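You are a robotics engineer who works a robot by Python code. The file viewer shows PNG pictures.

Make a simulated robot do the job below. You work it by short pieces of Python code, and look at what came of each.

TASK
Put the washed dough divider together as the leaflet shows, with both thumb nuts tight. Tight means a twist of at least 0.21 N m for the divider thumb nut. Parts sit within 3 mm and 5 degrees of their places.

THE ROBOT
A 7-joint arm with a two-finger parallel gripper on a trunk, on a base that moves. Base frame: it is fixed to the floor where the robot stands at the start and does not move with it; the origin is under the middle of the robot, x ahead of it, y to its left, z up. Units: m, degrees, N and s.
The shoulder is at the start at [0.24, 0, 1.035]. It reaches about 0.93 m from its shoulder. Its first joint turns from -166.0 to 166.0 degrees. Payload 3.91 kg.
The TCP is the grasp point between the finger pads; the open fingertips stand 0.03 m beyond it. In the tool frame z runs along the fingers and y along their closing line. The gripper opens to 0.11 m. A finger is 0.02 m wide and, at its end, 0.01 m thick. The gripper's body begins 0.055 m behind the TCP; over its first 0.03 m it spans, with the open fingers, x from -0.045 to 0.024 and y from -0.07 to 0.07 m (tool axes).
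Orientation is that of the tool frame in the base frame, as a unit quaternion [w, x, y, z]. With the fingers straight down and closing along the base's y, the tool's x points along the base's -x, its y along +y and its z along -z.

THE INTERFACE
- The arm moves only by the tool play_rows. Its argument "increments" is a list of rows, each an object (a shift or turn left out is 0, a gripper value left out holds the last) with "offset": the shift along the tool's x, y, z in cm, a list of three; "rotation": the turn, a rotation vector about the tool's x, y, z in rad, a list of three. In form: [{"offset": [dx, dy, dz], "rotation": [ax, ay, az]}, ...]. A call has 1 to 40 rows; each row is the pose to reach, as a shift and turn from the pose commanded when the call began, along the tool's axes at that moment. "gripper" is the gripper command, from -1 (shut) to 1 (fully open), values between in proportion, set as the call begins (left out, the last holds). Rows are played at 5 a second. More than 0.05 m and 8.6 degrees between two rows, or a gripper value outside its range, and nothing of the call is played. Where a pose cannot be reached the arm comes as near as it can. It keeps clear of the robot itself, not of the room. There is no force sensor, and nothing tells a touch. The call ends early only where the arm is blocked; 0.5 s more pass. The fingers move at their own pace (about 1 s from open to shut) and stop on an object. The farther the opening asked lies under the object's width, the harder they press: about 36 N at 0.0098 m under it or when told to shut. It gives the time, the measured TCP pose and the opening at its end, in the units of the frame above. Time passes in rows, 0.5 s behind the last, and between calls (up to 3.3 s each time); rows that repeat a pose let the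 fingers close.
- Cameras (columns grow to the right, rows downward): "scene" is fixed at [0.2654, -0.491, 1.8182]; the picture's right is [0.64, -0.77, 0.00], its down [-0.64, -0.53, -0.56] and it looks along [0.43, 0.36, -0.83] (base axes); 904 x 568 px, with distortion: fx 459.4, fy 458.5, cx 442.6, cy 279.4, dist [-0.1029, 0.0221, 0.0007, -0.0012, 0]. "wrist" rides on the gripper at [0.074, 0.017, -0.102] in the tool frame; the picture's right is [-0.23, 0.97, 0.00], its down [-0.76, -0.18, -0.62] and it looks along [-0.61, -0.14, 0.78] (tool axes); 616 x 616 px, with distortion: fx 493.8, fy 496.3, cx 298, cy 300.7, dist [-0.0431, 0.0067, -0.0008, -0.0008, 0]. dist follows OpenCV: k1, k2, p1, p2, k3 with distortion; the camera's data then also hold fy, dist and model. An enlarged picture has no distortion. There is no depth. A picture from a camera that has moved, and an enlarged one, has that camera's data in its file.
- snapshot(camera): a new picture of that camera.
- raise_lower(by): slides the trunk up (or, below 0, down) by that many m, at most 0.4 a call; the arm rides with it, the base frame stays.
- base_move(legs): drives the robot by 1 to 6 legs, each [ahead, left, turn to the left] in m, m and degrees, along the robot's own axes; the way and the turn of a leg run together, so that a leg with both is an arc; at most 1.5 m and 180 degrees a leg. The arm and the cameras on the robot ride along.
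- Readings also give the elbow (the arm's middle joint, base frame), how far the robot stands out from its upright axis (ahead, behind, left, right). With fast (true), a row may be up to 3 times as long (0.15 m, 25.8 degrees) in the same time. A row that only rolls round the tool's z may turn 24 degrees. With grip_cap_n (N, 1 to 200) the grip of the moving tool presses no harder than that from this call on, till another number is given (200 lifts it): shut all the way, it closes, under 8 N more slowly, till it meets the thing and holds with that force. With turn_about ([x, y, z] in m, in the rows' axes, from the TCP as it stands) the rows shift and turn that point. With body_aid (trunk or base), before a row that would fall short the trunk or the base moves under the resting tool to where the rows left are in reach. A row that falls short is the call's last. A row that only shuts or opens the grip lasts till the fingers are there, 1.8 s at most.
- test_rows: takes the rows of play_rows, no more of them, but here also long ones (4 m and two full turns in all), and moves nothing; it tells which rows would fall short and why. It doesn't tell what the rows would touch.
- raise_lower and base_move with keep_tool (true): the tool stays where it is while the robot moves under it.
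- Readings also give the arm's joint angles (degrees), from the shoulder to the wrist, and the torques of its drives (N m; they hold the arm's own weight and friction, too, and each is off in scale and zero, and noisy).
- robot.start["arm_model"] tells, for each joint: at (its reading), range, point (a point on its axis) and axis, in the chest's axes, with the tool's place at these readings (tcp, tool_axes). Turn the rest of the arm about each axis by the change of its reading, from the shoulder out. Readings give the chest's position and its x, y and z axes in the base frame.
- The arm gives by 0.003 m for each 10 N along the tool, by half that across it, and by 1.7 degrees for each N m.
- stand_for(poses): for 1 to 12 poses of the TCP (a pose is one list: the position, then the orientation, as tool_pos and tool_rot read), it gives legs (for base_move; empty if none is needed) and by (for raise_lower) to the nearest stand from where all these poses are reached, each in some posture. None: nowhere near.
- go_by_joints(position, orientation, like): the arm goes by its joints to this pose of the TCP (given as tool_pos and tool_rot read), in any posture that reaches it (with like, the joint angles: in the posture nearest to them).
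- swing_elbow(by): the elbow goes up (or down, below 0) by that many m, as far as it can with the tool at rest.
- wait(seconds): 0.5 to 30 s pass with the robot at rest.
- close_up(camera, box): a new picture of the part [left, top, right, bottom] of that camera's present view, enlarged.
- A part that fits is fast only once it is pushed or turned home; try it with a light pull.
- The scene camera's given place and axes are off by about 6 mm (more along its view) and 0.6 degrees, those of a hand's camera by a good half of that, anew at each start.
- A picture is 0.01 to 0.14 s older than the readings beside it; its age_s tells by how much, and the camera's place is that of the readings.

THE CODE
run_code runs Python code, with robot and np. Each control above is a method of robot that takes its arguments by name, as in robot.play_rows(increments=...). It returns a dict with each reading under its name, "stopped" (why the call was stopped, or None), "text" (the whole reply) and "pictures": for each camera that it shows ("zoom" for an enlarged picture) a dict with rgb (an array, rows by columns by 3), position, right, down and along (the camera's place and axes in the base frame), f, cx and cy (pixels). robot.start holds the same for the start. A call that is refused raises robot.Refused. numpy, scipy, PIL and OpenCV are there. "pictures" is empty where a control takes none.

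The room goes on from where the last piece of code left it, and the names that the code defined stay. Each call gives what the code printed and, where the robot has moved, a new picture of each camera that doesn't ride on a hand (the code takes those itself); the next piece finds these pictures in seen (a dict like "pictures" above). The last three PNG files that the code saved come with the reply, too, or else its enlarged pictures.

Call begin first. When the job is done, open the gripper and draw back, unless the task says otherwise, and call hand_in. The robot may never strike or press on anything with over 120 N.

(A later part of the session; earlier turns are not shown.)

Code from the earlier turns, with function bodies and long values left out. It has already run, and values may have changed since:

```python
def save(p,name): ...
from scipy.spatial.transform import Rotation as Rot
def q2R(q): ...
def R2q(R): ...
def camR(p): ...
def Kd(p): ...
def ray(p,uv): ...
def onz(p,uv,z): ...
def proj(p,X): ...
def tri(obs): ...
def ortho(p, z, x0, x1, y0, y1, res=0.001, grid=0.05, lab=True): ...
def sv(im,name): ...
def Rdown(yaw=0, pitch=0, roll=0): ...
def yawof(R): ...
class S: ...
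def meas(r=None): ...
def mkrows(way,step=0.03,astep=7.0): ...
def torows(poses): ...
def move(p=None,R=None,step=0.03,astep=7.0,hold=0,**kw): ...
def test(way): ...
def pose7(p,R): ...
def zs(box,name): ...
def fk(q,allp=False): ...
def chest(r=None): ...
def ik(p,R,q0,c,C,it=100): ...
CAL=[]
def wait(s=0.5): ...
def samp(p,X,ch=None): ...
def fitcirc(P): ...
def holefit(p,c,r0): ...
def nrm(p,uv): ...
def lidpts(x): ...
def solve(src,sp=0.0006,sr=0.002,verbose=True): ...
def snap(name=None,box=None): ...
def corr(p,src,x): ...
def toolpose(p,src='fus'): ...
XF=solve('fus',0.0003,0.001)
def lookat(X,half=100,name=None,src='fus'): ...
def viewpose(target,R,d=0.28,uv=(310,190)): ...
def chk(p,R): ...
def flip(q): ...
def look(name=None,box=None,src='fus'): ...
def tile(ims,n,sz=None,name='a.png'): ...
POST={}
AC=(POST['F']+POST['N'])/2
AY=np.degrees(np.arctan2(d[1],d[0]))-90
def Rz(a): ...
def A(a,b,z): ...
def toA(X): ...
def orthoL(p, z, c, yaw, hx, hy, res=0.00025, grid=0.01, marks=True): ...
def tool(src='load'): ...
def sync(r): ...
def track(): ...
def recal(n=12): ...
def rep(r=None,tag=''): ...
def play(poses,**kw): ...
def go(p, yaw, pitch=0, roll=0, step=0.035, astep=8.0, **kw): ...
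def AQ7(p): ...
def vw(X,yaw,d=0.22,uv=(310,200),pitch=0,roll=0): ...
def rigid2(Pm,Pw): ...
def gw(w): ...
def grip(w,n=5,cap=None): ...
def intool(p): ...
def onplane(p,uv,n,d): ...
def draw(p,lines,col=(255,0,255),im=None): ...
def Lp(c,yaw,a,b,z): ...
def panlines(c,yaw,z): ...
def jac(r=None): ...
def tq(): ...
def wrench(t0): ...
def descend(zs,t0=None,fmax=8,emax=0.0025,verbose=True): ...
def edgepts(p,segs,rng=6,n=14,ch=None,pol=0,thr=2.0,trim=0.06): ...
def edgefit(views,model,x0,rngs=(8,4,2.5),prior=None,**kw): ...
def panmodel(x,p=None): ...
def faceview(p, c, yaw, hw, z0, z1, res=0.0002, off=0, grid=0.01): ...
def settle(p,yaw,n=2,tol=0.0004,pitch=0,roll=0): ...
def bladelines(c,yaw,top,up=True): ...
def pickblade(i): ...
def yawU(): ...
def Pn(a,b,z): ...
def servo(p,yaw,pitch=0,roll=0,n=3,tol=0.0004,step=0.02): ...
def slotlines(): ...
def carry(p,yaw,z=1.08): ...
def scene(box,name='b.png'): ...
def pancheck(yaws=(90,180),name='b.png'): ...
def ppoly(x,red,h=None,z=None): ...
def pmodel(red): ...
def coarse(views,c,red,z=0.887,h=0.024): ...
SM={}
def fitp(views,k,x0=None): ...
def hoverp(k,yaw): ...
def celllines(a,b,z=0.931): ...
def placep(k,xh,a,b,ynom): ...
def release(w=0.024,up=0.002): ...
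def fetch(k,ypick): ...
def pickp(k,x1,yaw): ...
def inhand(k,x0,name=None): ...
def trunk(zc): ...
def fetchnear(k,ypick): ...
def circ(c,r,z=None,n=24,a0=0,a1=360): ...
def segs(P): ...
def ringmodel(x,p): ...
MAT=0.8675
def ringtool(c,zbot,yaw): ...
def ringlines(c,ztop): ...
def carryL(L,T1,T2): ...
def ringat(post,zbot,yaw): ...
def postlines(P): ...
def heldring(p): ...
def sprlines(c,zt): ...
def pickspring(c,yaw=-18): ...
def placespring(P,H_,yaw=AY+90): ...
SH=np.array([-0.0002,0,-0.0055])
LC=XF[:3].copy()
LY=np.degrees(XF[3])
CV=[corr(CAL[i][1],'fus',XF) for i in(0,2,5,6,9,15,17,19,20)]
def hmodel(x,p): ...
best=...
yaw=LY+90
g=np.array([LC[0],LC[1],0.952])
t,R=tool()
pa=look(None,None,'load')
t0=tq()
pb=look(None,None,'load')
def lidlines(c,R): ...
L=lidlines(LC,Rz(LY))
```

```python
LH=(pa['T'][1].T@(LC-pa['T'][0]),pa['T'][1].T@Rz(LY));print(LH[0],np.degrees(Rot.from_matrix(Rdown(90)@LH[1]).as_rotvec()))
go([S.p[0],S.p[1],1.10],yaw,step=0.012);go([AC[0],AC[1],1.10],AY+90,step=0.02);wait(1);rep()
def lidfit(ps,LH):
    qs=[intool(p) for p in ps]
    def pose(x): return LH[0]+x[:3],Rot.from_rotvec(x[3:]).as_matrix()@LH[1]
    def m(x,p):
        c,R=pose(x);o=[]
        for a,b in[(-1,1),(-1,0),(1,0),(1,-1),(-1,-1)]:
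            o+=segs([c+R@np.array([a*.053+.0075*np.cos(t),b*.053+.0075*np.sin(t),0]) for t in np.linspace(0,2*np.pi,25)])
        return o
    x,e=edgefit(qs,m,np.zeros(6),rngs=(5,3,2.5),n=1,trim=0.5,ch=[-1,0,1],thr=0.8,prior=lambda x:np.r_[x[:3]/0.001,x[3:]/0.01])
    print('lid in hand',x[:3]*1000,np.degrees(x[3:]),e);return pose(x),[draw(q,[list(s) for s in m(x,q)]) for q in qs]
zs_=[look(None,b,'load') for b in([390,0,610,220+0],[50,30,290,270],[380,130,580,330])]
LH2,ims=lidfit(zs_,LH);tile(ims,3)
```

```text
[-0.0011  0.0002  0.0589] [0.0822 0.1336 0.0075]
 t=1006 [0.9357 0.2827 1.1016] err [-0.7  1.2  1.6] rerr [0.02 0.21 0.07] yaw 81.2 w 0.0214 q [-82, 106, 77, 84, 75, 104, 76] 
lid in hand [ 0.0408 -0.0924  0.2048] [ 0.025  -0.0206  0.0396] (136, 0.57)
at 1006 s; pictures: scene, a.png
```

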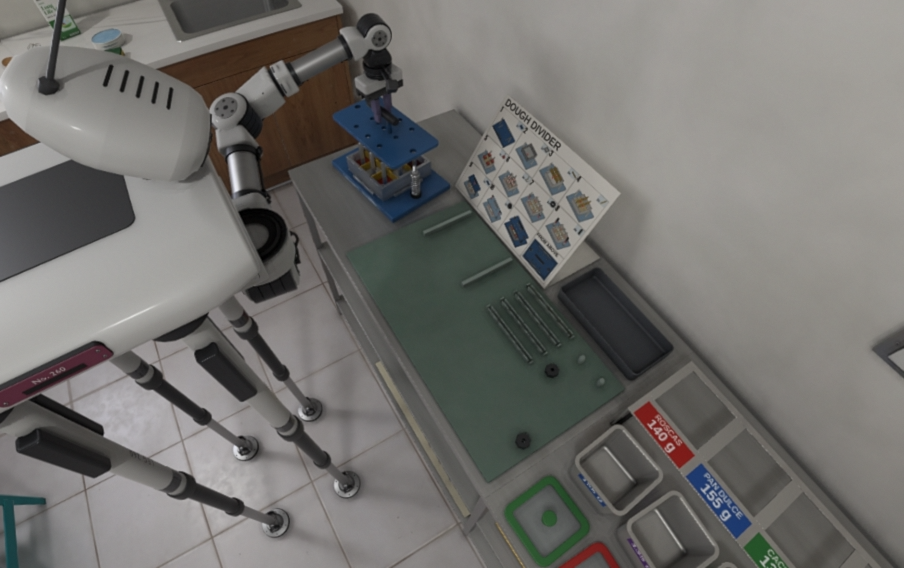

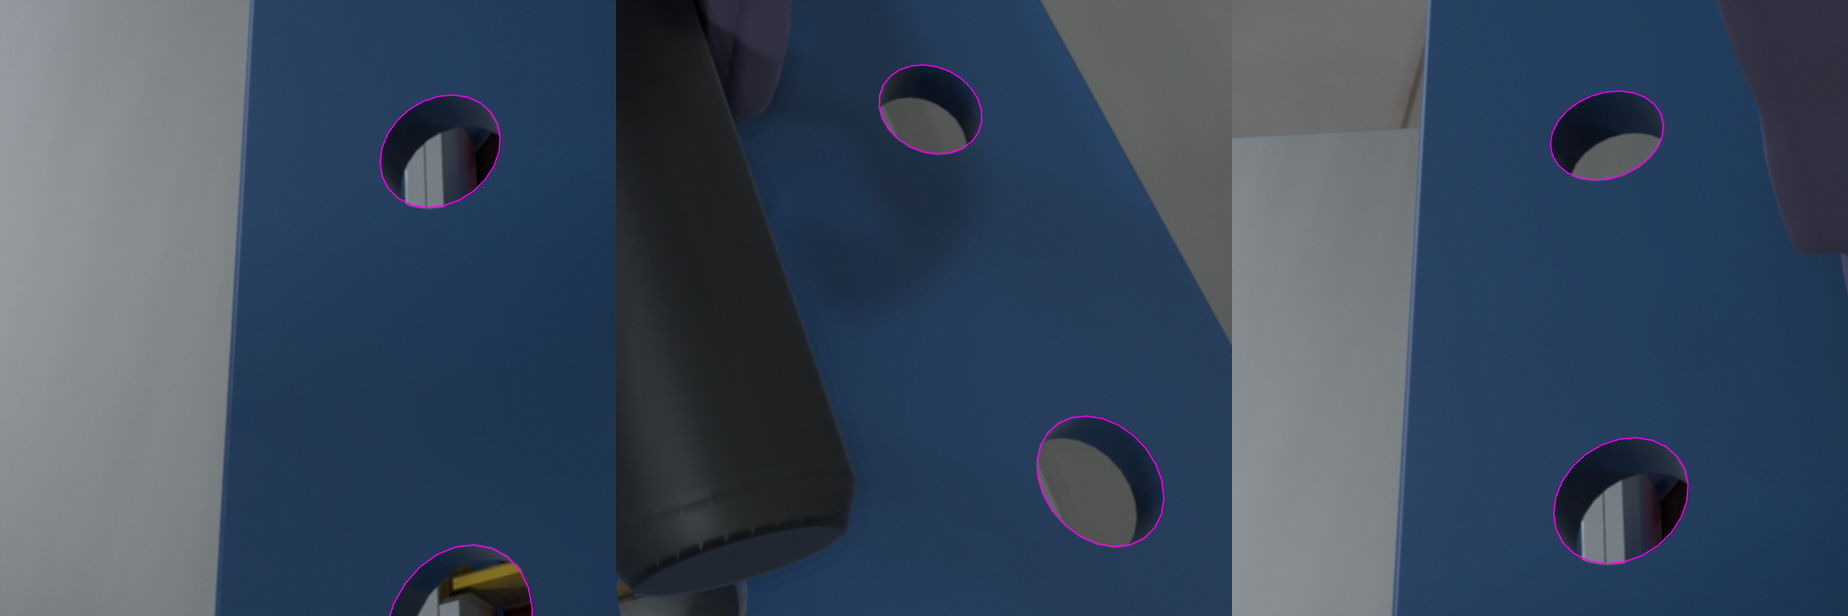

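```python
LH=LH2
Rt=Rz(AY-0.04)@LH[1].T;yw=yawof(Rt);print(yw)
ct=np.array([AC[0]+0.0002,AC[1],0.998+0.010]);tg=ct-Rdown(yw)@LH[0]
servo(tg,yw,step=0.008,n=4);rep()
z0=S.p[2]
hit=descend([z0-d for d in(0.003,0.005,0.007,0.009)],fmax=4,emax=0.0032)
def stemtips(): return [circ(A(i*.053,j*.053,0.987),0.003) for i in(-1,0,1) for j in(-1,0,1)]
zs_=[look(None,b,'load') for b in([380,0,600,220],[50,30,290,270],[200,0,360,160])]
tile([draw(p,stemtips(),(0,255,0)) for p in zs_],3);scene([320,90,460,220]);
t,R=tool();print('lid centre',toA(t+R@LH[0])*1000,np.degrees(Rot.from_matrix(Rz(-AY)@R@LH[1]).as_rotvec()))
```

```text
81.12816694660532
servo 3 err [-0.5 -0.1  0. ] [0.25 0.02 0.05]
 t=1012 [0.9362 0.2804 1.0672] err [-1.3  1.2  0. ] rerr [ 0.28 -0.03  0.24] yaw 81.2 w 0.0214 q [-83, 104, 79, 87, 77, 101, 75] 
z 1.0641 err [-1.5  1.3 -0.1] rerr [ 0.29 -0.06  0.24] F [-2.5 -0.5  1.4] M [ 0.03 -0.38  0.05] w 0.0214
z 1.0621 err [-1.5  0.6  1. ] rerr [ 0.26 -0.04  0.17] F [ 3.7 -0.1  2. ] M [-0.01  0.81  0.  ] w 0.0214
z 1.0601 err [-1.6  0.9  1.5] rerr [ 0.19 -0.02  0.15] F [2.3 0.5 1.2] M [-0.12  0.57 -0.03] w 0.0214
z 1.0581 err [-0.7  1.2  0.4] rerr [ 0.19 -0.03  0.14] F [3.5 1.  1.6] M [-0.27  0.69  0.02] w 0.0214
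lid centre [  0.1945   0.1145 999.4323] [ 0.2525  0.1572 -0.0906]
at 1014 s; pictures: scene, a.png, b.png
```

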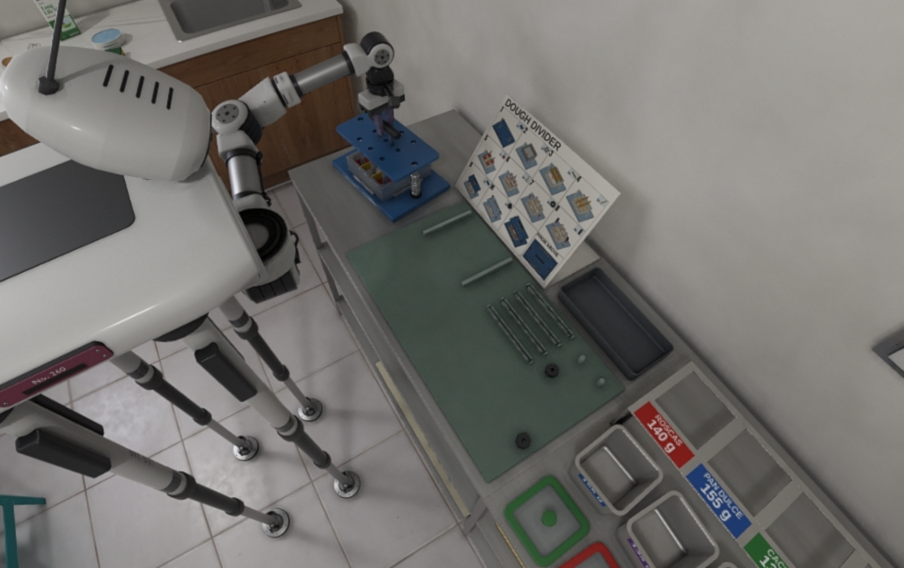

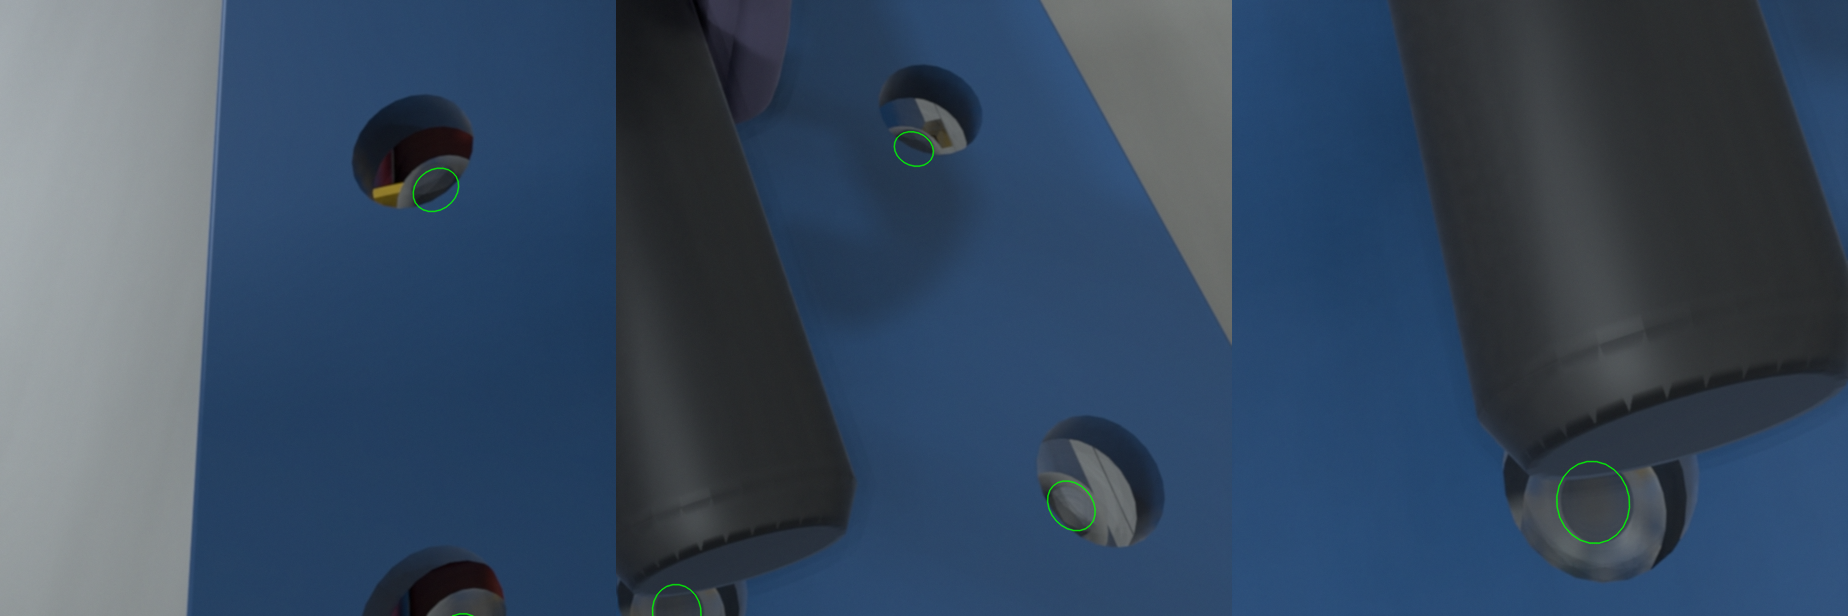

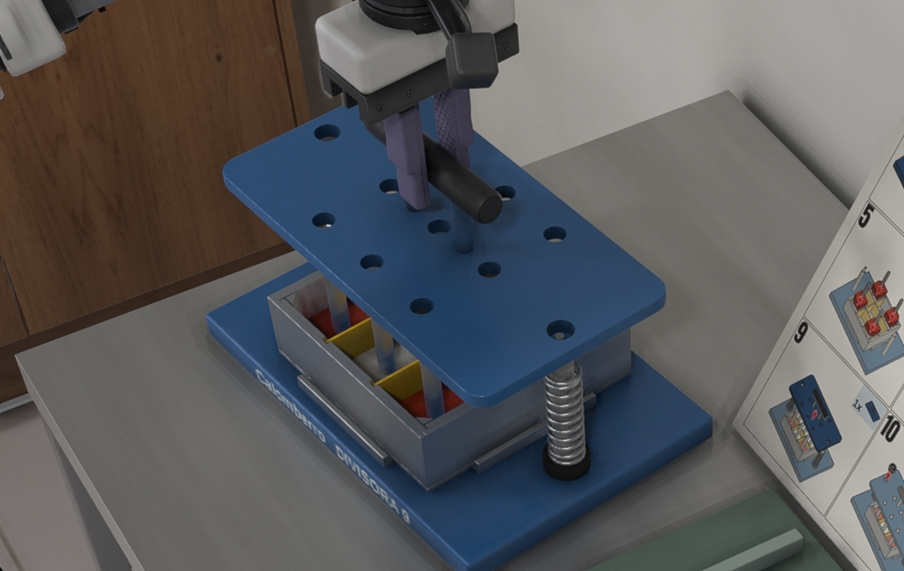

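```python
hit=descend([1.056,1.054,1.052,1.050,1.047,1.044,1.042,1.040,1.038,1.036,1.034,1.032,1.030,1.028],fmax=9,emax=0.004)
p=look('a.png',None,'load');scene([320,90,460,220]);
t,R=tool();print('lid centre',toA(t+R@LH[0])*1000,np.degrees(Rot.from_matrix(Rz(-AY)@R@LH[1]).as_rotvec()))
```

```text
z 1.0560 err [-1.1  0.4  0.6] rerr [0.17 0.01 0.16] F [-1.  -0.3  0.5] M [ 0.08 -0.14 -0.03] w 0.0214
z 1.0540 err [-1.   1.4  0. ] rerr [0.18 0.01 0.2 ] F [ 0.4 -0.4 -1.9] M [ 0.22  0.05 -0.04] w 0.0214
z 1.0520 err [-0.7  0.6  0.8] rerr [ 0.18 -0.02  0.17] F [-2.  -0.7  0.6] M [ 0.22 -0.37 -0.04] w 0.0214
z 1.0500 err [-1.5  0.4  0.1] rerr [0.15 0.01 0.14] F [-5.7 -1.3 -2. ] M [ 0.3  -1.12  0.02] w 0.0214
z 1.0470 err [-1.4  0.5  1. ] rerr [ 0.22 -0.    0.13] F [-5.3 -0.7 -0.5] M [ 0.17 -1.02  0.04] w 0.0214
z 1.0440 err [-1.   1.2 -0.1] rerr [ 0.16 -0.02  0.17] F [-2.1 -0.5 -0.8] M [ 0.2  -0.48  0.01] w 0.0214
z 1.0420 err [-1.   0.8  0.8] rerr [ 0.16 -0.06  0.15] F [-2.5 -1.9 -1.1] M [ 0.39 -0.56  0.04] w 0.0214
z 1.0400 err [-0.9  0.3  1. ] rerr [ 0.17 -0.05  0.17] F [ 0.6 -0.1 -0.3] M [0.07 0.14 0.  ] w 0.0214
z 1.0380 err [-1.   0.9  0.5] rerr [ 0.18 -0.05  0.2 ] F [-0.7  0.8 -1.5] M [-0.12 -0.26 -0.02] w 0.0214
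z 1.0360 err [-0.4  0.7  1.7] rerr [ 0.22 -0.01  0.12] F [-2.7 -0.9 -2. ] M [ 0.29 -0.67  0.02] w 0.0214
z 1.0340 err [-0.9  0.9  2. ] rerr [-0.02 -0.16  0.25] F [ 3.  -0.2  2.3] M [0.12 0.47 0.03] w 0.0214
z 1.0320 err [-0.5  1.5  3.9] rerr [ 0.08 -0.07  0.27] F [ 0.  -0.4  8.1] M [ 0.09  0.32 -0.02] w 0.0214
z 1.0300 err [-0.9  1.1  5.8] rerr [ 0.01 -0.21  0.26] F [-1.9  0.6 12.3] M [ 0.11 -0.61  0.09] w 0.0214
lid centre [  0.256   -0.2411 976.6882] [ 0.1078 -0.0485  0.0286]
at 1021 s; pictures: scene, a.png, b.png
```

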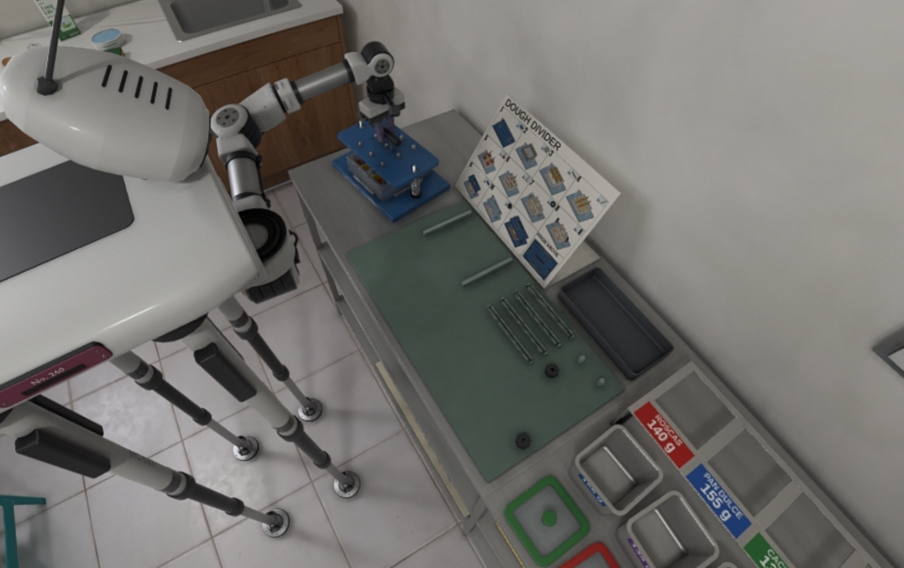

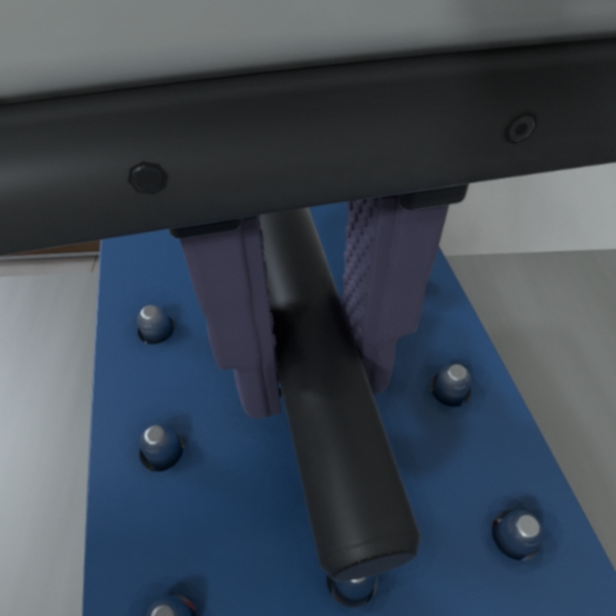

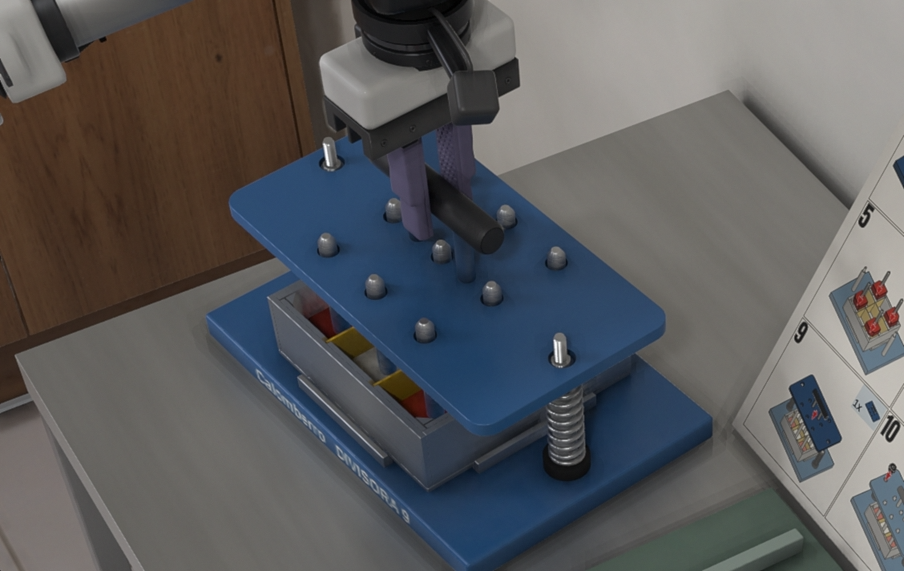

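```python
move(S.p+[0,0,0.003]);grip(0.045,6);move(S.p+[0,0,0.08],step=0.015);grip(0.11,4)
ST=[]
for P,y in((POST['F'],90),(POST['F'],180),(POST['N'],180),(POST['N'],90)):
    vw(P,AY+y,0.24,(310,190));ST.append(lookat(P-[0,0,0.008],50))
tile([draw(p,[circ(POST['F' if i<2 else 'N'],0.003),circ(POST['F' if i<2 else 'N'],0.0088,0.9765)]) for i,p in enumerate(ST)],4,460,'b.png')
go([0.78,-0.15,1.11],60);NA=[]
for y,pt in((60,0),(-30,0),(-30,25)):
    vw(SM['nutA'],y,0.23,(310,170),pitch=pt);NA.append(lookat(SM['nutA']-[0,0,0.008],60))
tile(NA,3)
```

```text
at 1048 s; pictures: scene, b.png, a.png
```

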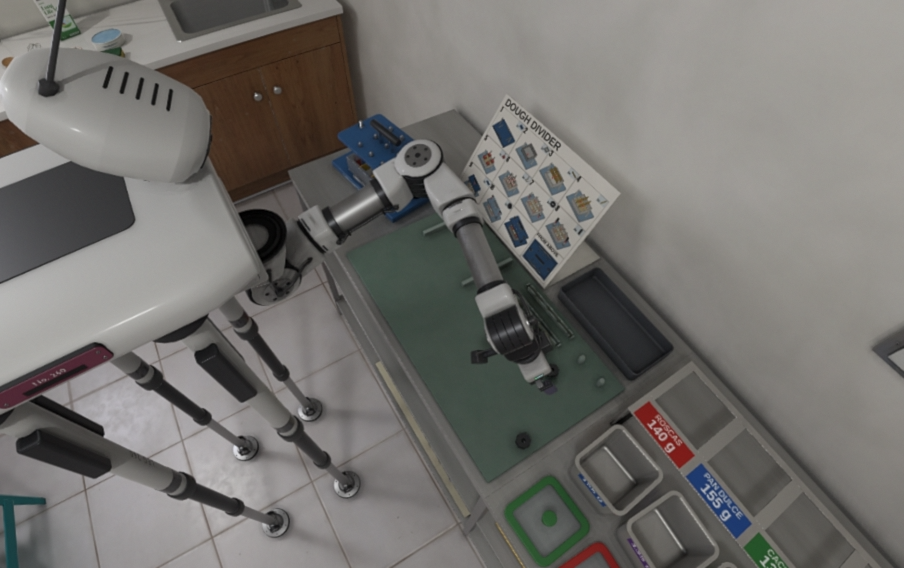

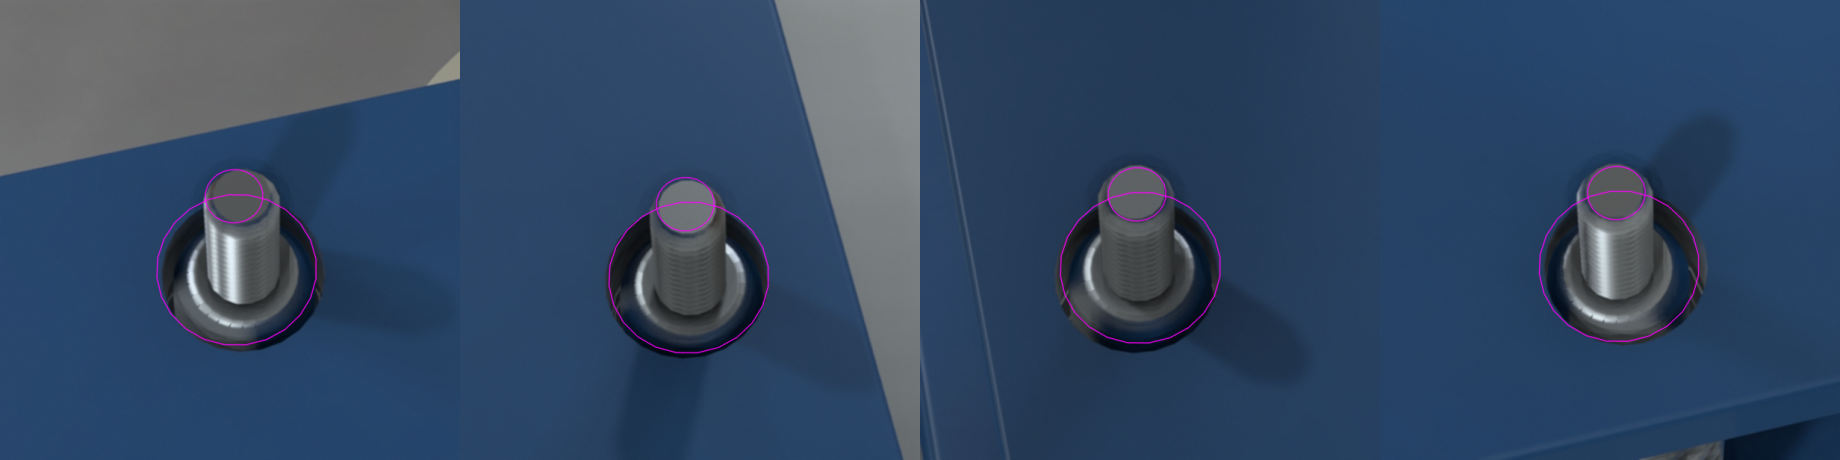

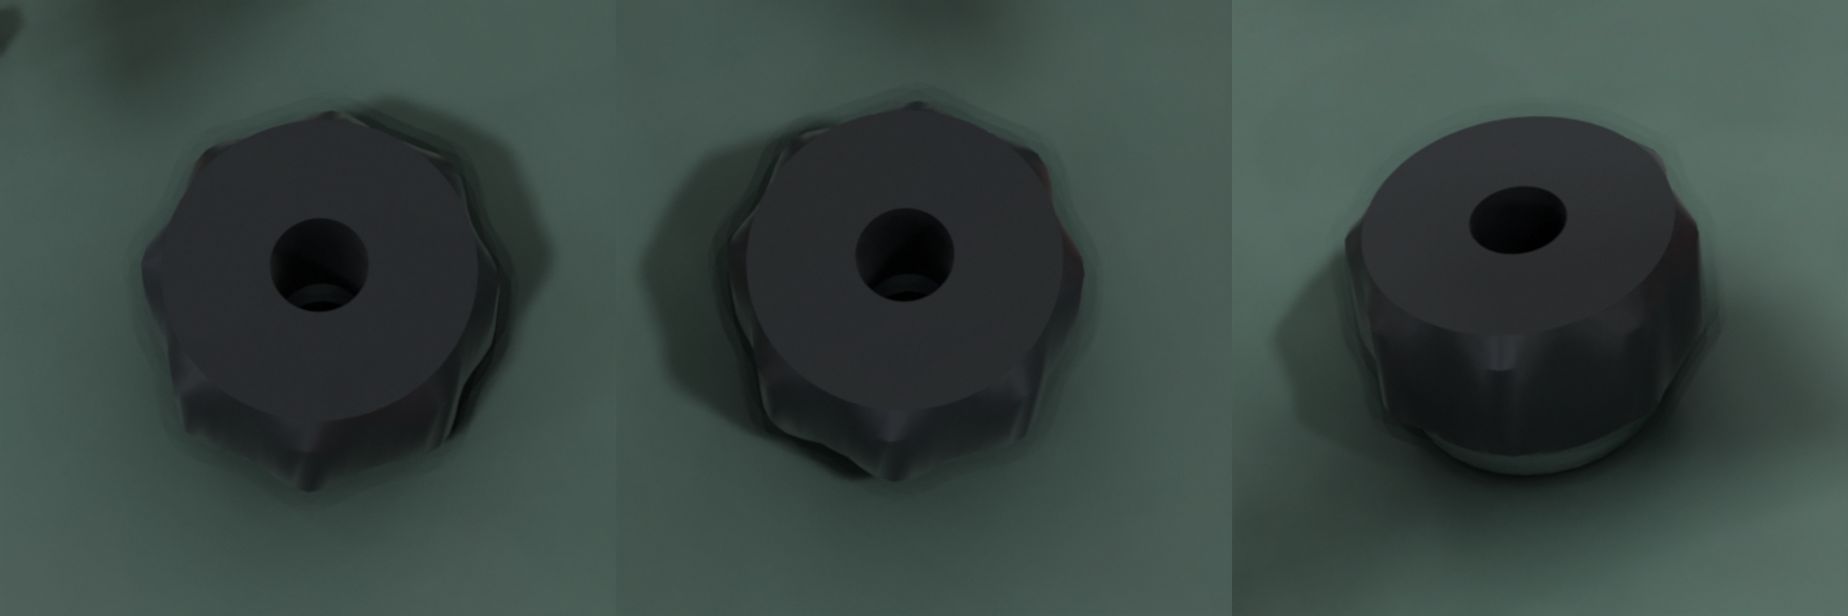

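```python
NAc,e=tri([(NA[0],(319,264)),(NA[1],(904-616,254)),(NA[2],(1518-1232,220))]);print(NAc,e)
lob=[(142,268),(204,152),(333,111),(450,160),(498,280),(446,400),(311,452),(182,392)]
P=onz(NA[0],lob,NAc[2]-0.003);d=P-NAc;print(np.round(np.hypot(d[:,0],d[:,1])*1000,1),np.round(np.degrees(np.arctan2(d[:,1],d[:,0]))%45,1))
print('hole',np.linalg.norm(onz(NA[0],(270,264),NAc[2])-onz(NA[0],(368,264),NAc[2])))
vw(NAc-[0,0,0.01],-30,0.22,(310,230),pitch=38);z=lookat(NAc-[0,0,0.01],55);rep()
hd=np.degrees(np.arctan2(*(NAc-z['position'])[1::-1]))
L=[circ(NAc,0.014),circ(NAc,0.0145,NAc[2]-0.016),circ(NAc,0.012,MAT)]
tile([z,draw(z,L)],2)
z=scene([530,350,575,390]);
```

```text
[ 0.7222 -0.4258  0.8862] [array([ 0.2, -0.7]), array([ 2.6, -0.4]), array([-1.9,  0.8])]
[16.  16.3 16.4 16.4 15.9 15.7 15.7 15.8] [43.7 43.5 43.1  0.5  0.9  1.5 44.7 43.3]
hole 0.008672290735981207
 t=1050 [ 0.6551 -0.3829  0.926 ] err [-0.3  0.1 -0.6] rerr [ 0.08  0.15 -0.12] yaw -30.1 w 0.11 q [-1, 107, 103, 119, 118, 82, 69]
at 1050 s; pictures: scene, a.png, b.png
```

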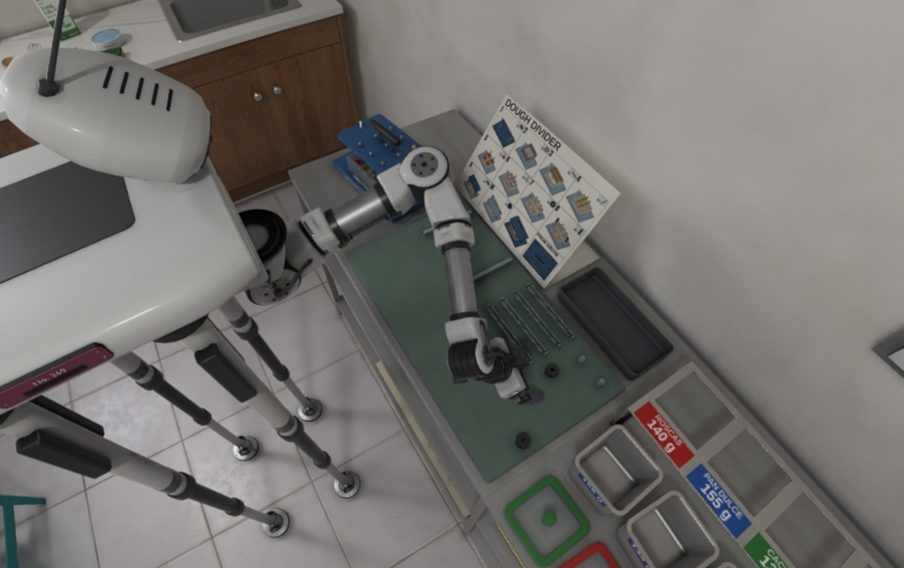

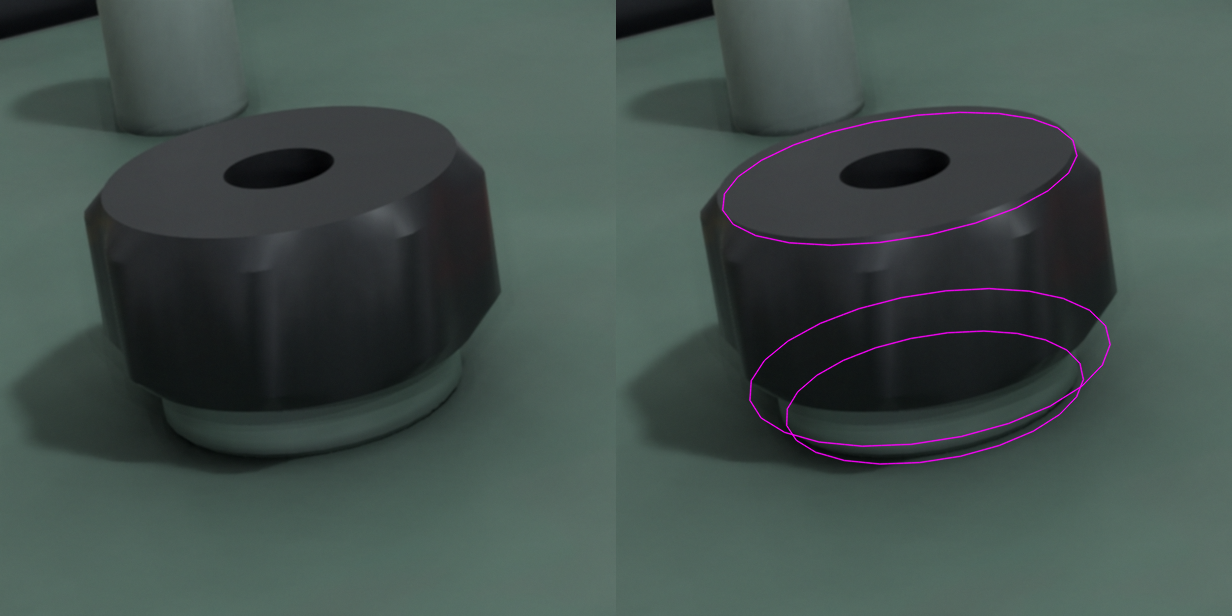

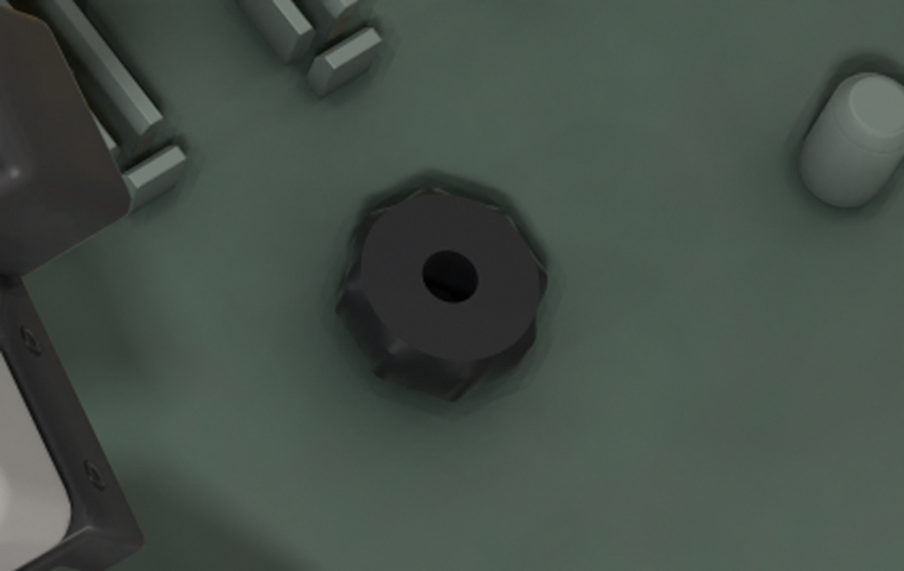

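```python
def nutlines(c): return [circ(c,0.0043),circ(c,0.014)]
def picknut(c,yaw):
    g=np.array([c[0],c[1],0.9035])
    go([S.p[0],S.p[1],max(S.p[2],0.99)],yawU());go([c[0],c[1],0.99],yaw);grip(0.044,5);go(g+[0,0,0.045],yaw);wait();track();recal()
    servo(g+[0,0,0.02],yaw);p0=look(None,[230,130,410,310])
    t,R=tool();move(S.p+(g-t),step=0.005);wait();rep()
    print(grip(0,8,cap=20));pa=look(None,[230,130,410,310],'load')
    move(S.p+[0,0,0.01],step=0.004);move(S.p+[0,0,0.09],step=0.02);wait();rep();pb=look(None,[230,130,410,310],'load')
    H_=pa['T'][1].T@(c-pa['T'][0]);print(H_);H_[1]=0
    t,R=pb['T'];tile([draw(p0,nutlines(c)),draw(pa,nutlines(c)),draw(pb,nutlines(t+R@H_))],3);return H_,pb
NAc[2]=0.8865
move(S.p+[0,0,0.06])
NH,pb=picknut(NAc,67)
```

```text
recal n 12 [-0.22  0.62  0.03] [-0.02  0.02  0.03]
servo 1 err [ 0.1  0.  -0.8] [0.11 0.06 0.09]
 t=1062 [ 0.7215 -0.4262  0.9034] err [-0.9  0.1 -0.9] rerr [ 0.07 -0.01 -0.11] yaw 67.1 w 0.0446 q [3, 97, 98, 81, 82, 84, 13] 
0.0299
 t=1068 [ 0.7218 -0.4263  1.0038] err [-0.6 -0.  -0.5] rerr [ 0.08  0.   -0.07] yaw 67.1 w 0.0299 q [3, 104, 92, 78, 76, 92, 14] 
[-0.0007 -0.0005  0.0172]
at 1068 s; pictures: scene, a.png
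```

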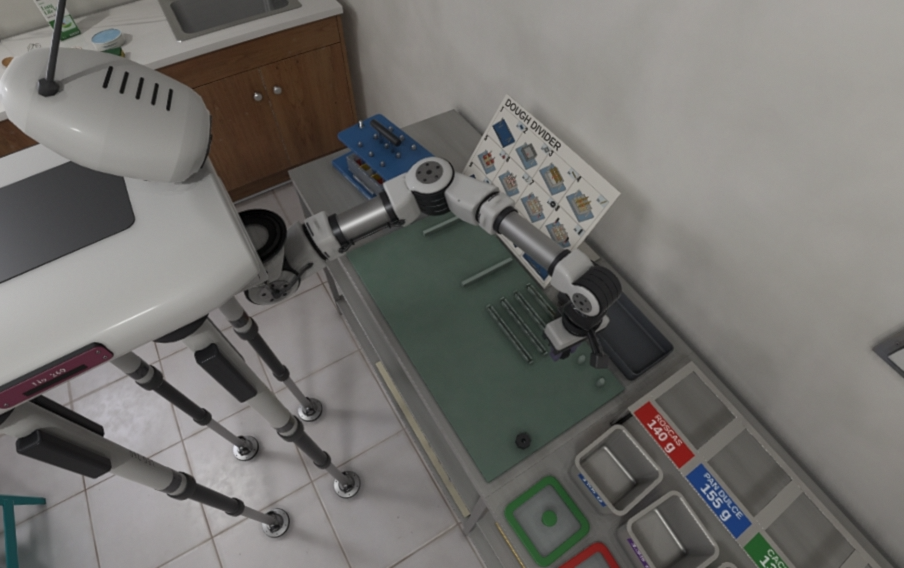

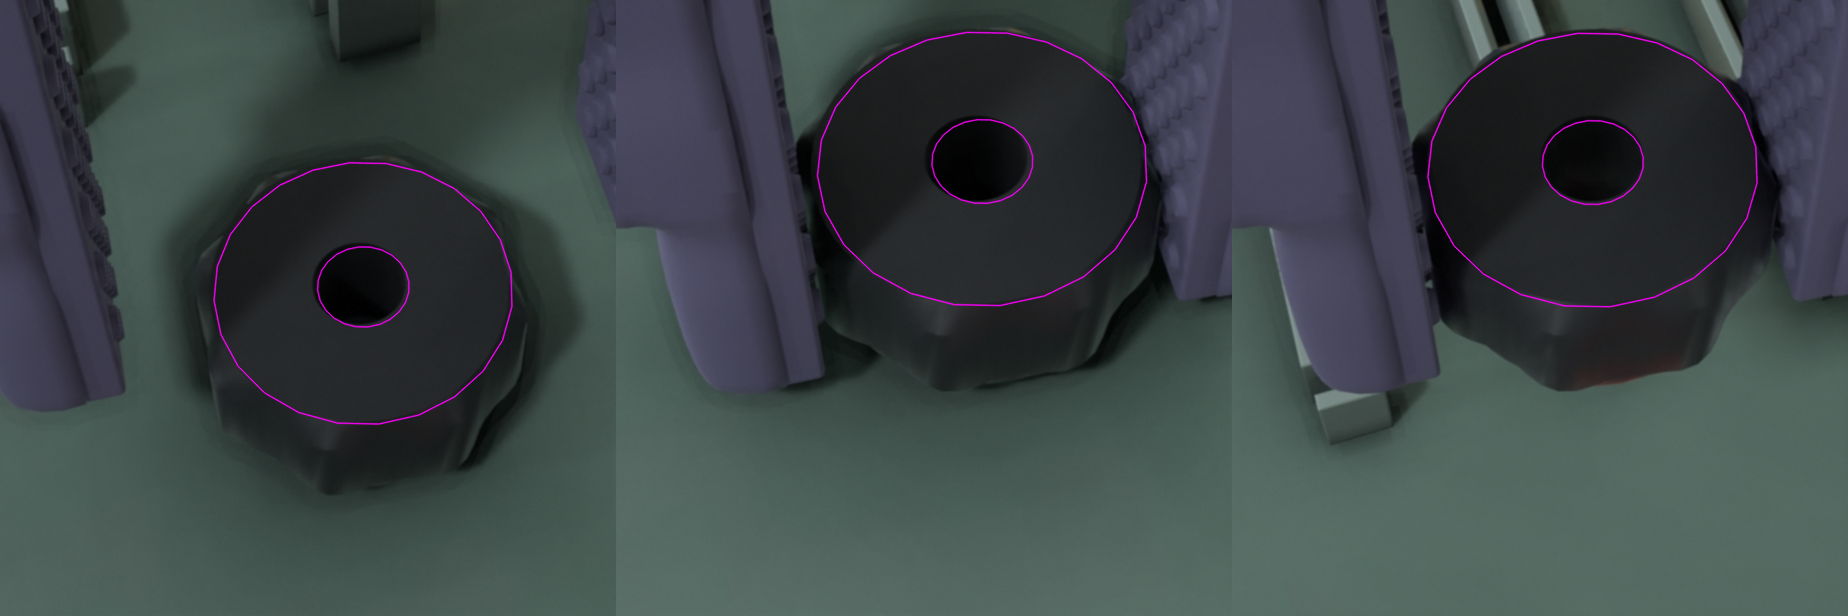

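```python
NH=np.array([-0.0009,0,0.0172])
def nutat(P,zbot,yaw): return np.array([P[0],P[1],zbot+0.019])-Rdown(yaw)@NH
go([S.p[0],S.p[1],1.11],67);go([0.80,-0.10,1.11],150);Y0=292
tg=nutat(POST['N'],1.04,Y0);go([tg[0],tg[1],1.11],Y0);wait();track()
servo(tg,Y0,step=0.01);rep()
p=look(None,[220,60,420,260],'load');t,R=p['T'];sv(draw(p,postlines(POST['N']),(0,255,0),draw(p,nutlines(t+R@NH))),'a.png')
print(S.last['text'])
```

```text
servo 2 err [-0.4 -0.5  0.8] [-0.49 -0.1   0.3 ]
 t=1081 [0.9164 0.1583 1.077 ] err [-0.4 -0.8  0.8] rerr [-0.15 -0.15  0.18] yaw -67.7 w 0.0299 q [-78, 113, 83, 98, 66, 93, -151] 
time_s: 1080.7
tool_pos: [0.9146, 0.1576, 1.0773]
tool_rot: [0.003, 0.557, 0.831, -0.003]
width: 0.0299
joint angles: [-78.3, 112.8, 82.9, 97.7, 66.1, 93.1, -151.1]
joint torques: [-0.93, 13.55, -8.89, -2.54, -0.09, -0.07, 0.0]
elbow: [0.6141, 0.3609, 1.2451]
trunk travel left (down, up): [-0.619, 0.063]
robot x, y, heading: [0.1964, 0.158, -17.2]
stands out: [0.746, 0.34, 0.389, 0.34]
chest position: [0.3291, 0.1167, 1.1031]
chest axes: [[0.9553, -0.2957, 0.0], [0.2957, 0.9553, 0.0], [0.0, 0.0, 1.0]]
at 1081 s; pictures: scene, a.png
```

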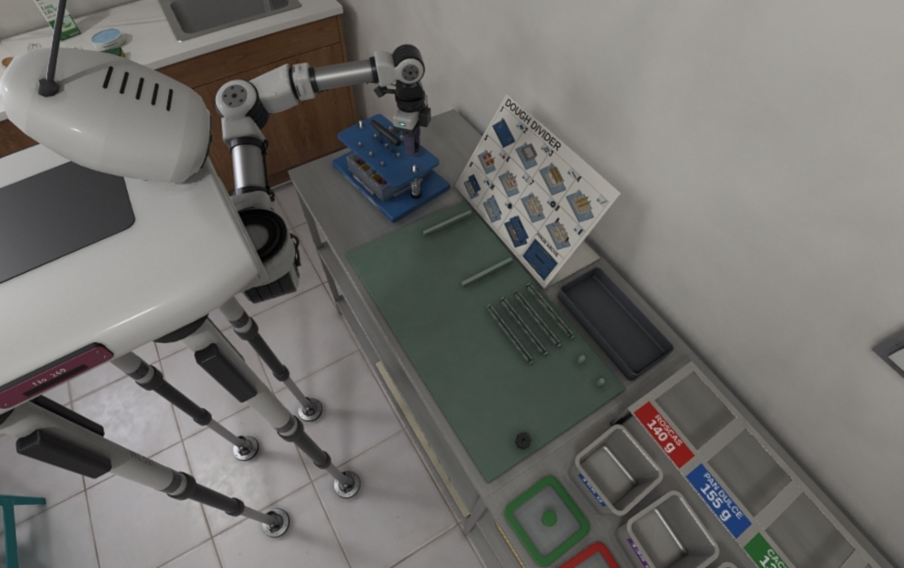

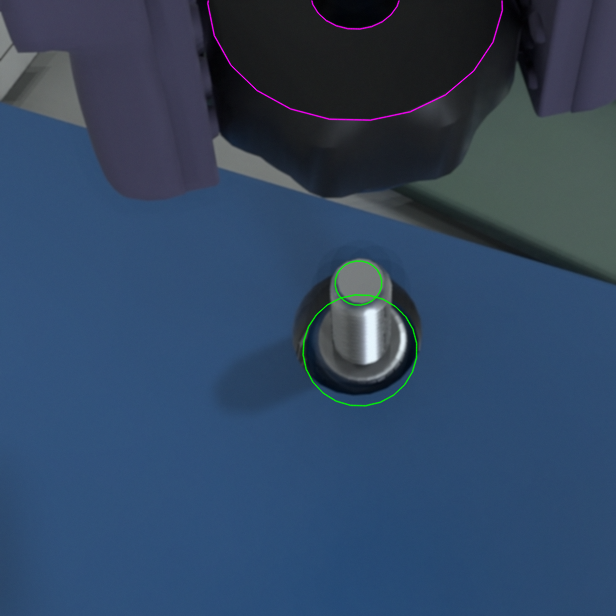

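```python
def nutpos():
    t,R=tool();return t+R@(NH+[0,0,0.019])
def centre(P,n=4,tol=0.0003):
    for i in range(n):
        e=np.array(P)-nutpos();e[2]=0
        if np.linalg.norm(e)<tol: break
        move(S.p+0.7*e);wait()
    print('nut off',np.round((nutpos()-P)*1000,2))
move(S.p-[0,0,0.042],step=0.007);wait();centre(POST['N'])
z0=S.p[2]
hit=descend([z0-0.0015*i for i in range(1,16)],fmax=4,emax=0.0028)
print(nutpos());p=look('a.png',[200,80,440,320],'load');scene([385,135,445,195]);
```

```text
nut off [ 0.23 -0.08  5.13]
z 1.0327 err [-0.4  0.1  1.1] rerr [-0.1  -0.11  0.2 ] F [0.4 0.3 0.5] M [-0.02  0.2   0.04] w 0.0299
z 1.0312 err [-0.3 -0.2  1.1] rerr [-0.08 -0.13  0.13] F [2.3 0.8 1.7] M [-0.13  0.58 -0.02] w 0.0299
z 1.0297 err [-0.2 -0.2  0.6] rerr [-0.09 -0.14  0.2 ] F [2.2 0.5 1. ] M [-0.11  0.58 -0.02] w 0.0299
z 1.0282 err [-0.  -0.1  1.1] rerr [-0.1  -0.13  0.17] F [1.6 0.3 0.8] M [-0.04  0.45  0.03] w 0.0299
z 1.0267 err [-0.1 -0.1  0.7] rerr [-0.11 -0.12  0.16] F [1.2 0.3 1.8] M [-0.01  0.38  0.02] w 0.0299
z 1.0252 err [-0.2 -0.1  0.8] rerr [-0.08 -0.14  0.17] F [2.3 0.4 1.3] M [-0.06  0.61  0.03] w 0.0299
z 1.0237 err [-0.2 -0.2  0.8] rerr [-0.08 -0.14  0.14] F [1.6 0.2 0.6] M [0.01 0.45 0.04] w 0.0299
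z 1.0222 err [ 0.1 -0.4  0.8] rerr [-0.1  -0.14  0.16] F [3.  0.4 1.4] M [-0.01  0.73 -0.01] w 0.0299
z 1.0207 err [0.1 0.1 0.7] rerr [-0.12 -0.13  0.14] F [ 1.8 -0.4  2.1] M [0.09 0.53 0.03] w 0.0299
z 1.0192 err [ 0.1 -0.3  0.8] rerr [-0.12 -0.12  0.16] F [1.  0.7 1.3] M [-0.08  0.32  0.06] w 0.0299
z 1.0177 err [-0.8 -0.4 -0. ] rerr [-0.08 -0.12  0.2 ] F [-1.8  0.7 -0.8] M [-0.03 -0.37  0.08] w 0.0299
z 1.0162 err [-0.4 -0.3  0.2] rerr [ 0.01 -0.06  0.21] F [-1.8  1.7  2.1] M [-0.22 -0.21  0.09] w 0.0299
z 1.0147 err [-0.7  0.2  1.7] rerr [ 0.03 -0.13  0.16] F [-1.   1.5  5.9] M [-0.18 -0.11  0.04] w 0.0299
[0.9169 0.1585 0.9802]
at 1091 s; pictures: scene, a.png, b.png
```

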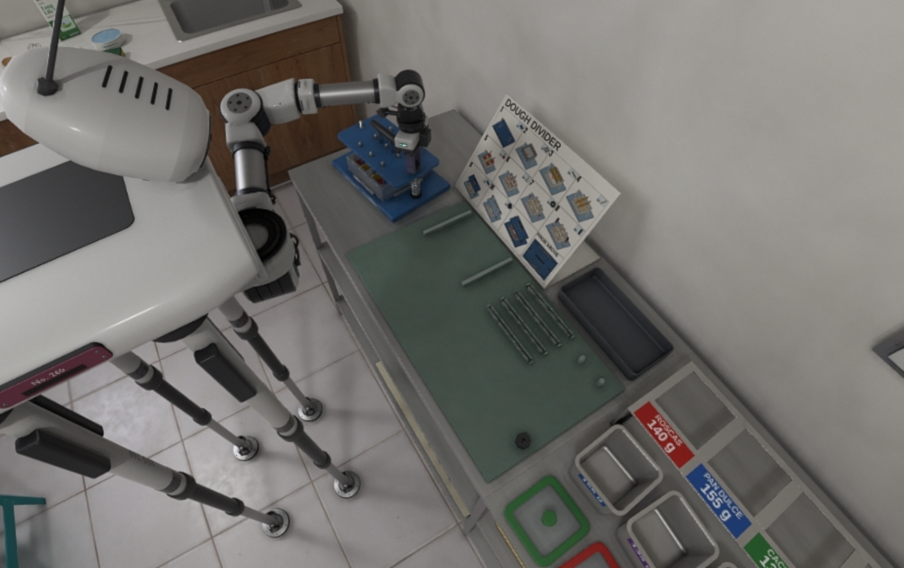

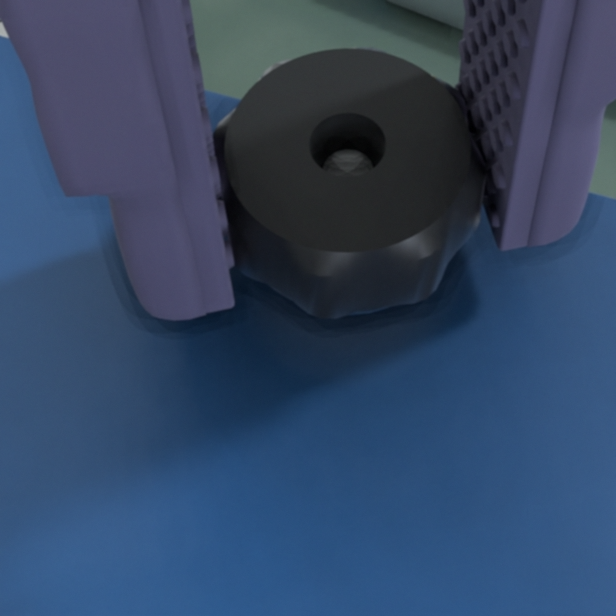

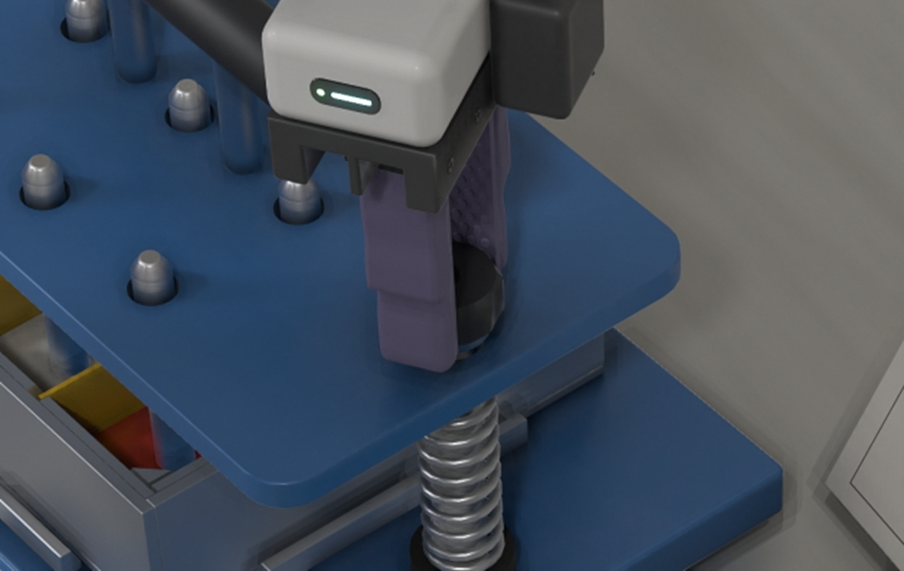

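```python
def twist(deg,dz=0,step=22.5,off=None):
    # clockwise from above for deg>0, about the nut's axis
    off=NH*[1,1,0] if off is None else off
    n=max(1,int(np.ceil(abs(deg)/step-1e-9)));c=S.p+S.R@off;poses=[]
    for i in range(1,n+1):
        R=S.R@Rot.from_rotvec([0,0,np.radians(deg*i/n)]).as_matrix();poses.append((c-R@off+[0,0,dz*i/n],R))
    return play(poses)
def stat(t0):
    t,R=tool();w=wrench(t0);lag=-np.degrees(Rot.from_matrix(S.R.T@R).as_rotvec()[2])
    print('q7 %.0f tau7 %.2f lag %.2f z %.4f err %s Fz %.1f w %.4f'%(S.last['joint angles'][6],tq()[6],lag,t[2],np.round((t-S.p)*1000,1),w[2],S.last['width']));return tq()[6]
t0=tq();print(t0)
for i in range(14):
    twist(22.5,-0.00125/16,step=7.5);tau=stat(t0)
    if abs(tau)>0.3: break
p=look('a.png',[200,80,440,320],'load')
```

```text
[ 0.01 12.06 -6.97 -1.2  -0.14 -0.16 -0.02]
q7 -131 tau7 0.00 lag 0.23 z 1.0164 err [-0.5 -0.3  1.8] Fz -1.5 w 0.0299
q7 -109 tau7 0.03 lag 0.26 z 1.0171 err [-0.4  0.1  2.5] Fz -1.6 w 0.0299
q7 -87 tau7 0.02 lag 0.35 z 1.0168 err [-0.5 -0.5  2.4] Fz -0.8 w 0.0299
q7 -65 tau7 0.04 lag 0.37 z 1.0163 err [ 0.1 -0.2  1.9] Fz -1.2 w 0.0299
q7 -42 tau7 0.00 lag 0.02 z 1.0161 err [-0.1 -0.3  1.7] Fz 0.1 w 0.0299
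q7 -21 tau7 -0.01 lag 0.49 z 1.0166 err [-0.2 -0.   2.4] Fz -2.0 w 0.0299
q7 2 tau7 0.03 lag -0.03 z 1.0166 err [-0.5 -0.2  2.4] Fz 0.2 w 0.0299
q7 24 tau7 -0.02 lag 0.19 z 1.0160 err [-0.2  0.2  1.9] Fz -0.6 w 0.0299
q7 47 tau7 0.00 lag 0.22 z 1.0160 err [ 0.  -0.1  2. ] Fz -0.5 w 0.0299
q7 69 tau7 -0.03 lag 0.17 z 1.0159 err [-0.2 -0.7  2. ] Fz -0.4 w 0.0299
q7 92 tau7 -0.04 lag 0.23 z 1.0158 err [-0.3  0.1  1.9] Fz -0.1 w 0.0299
q7 114 tau7 -0.01 lag 0.08 z 1.0162 err [-0.1 -0.5  2.4] Fz -0.4 w 0.0299
q7 137 tau7 0.02 lag -0.12 z 1.0157 err [-0.3 -0.7  2. ] Fz 0.0 w 0.0299
q7 159 tau7 -0.02 lag -0.04 z 1.0154 err [-0.5 -0.7  1.8] Fz 0.7 w 0.0299
at 1104 s; pictures: scene, a.png
```

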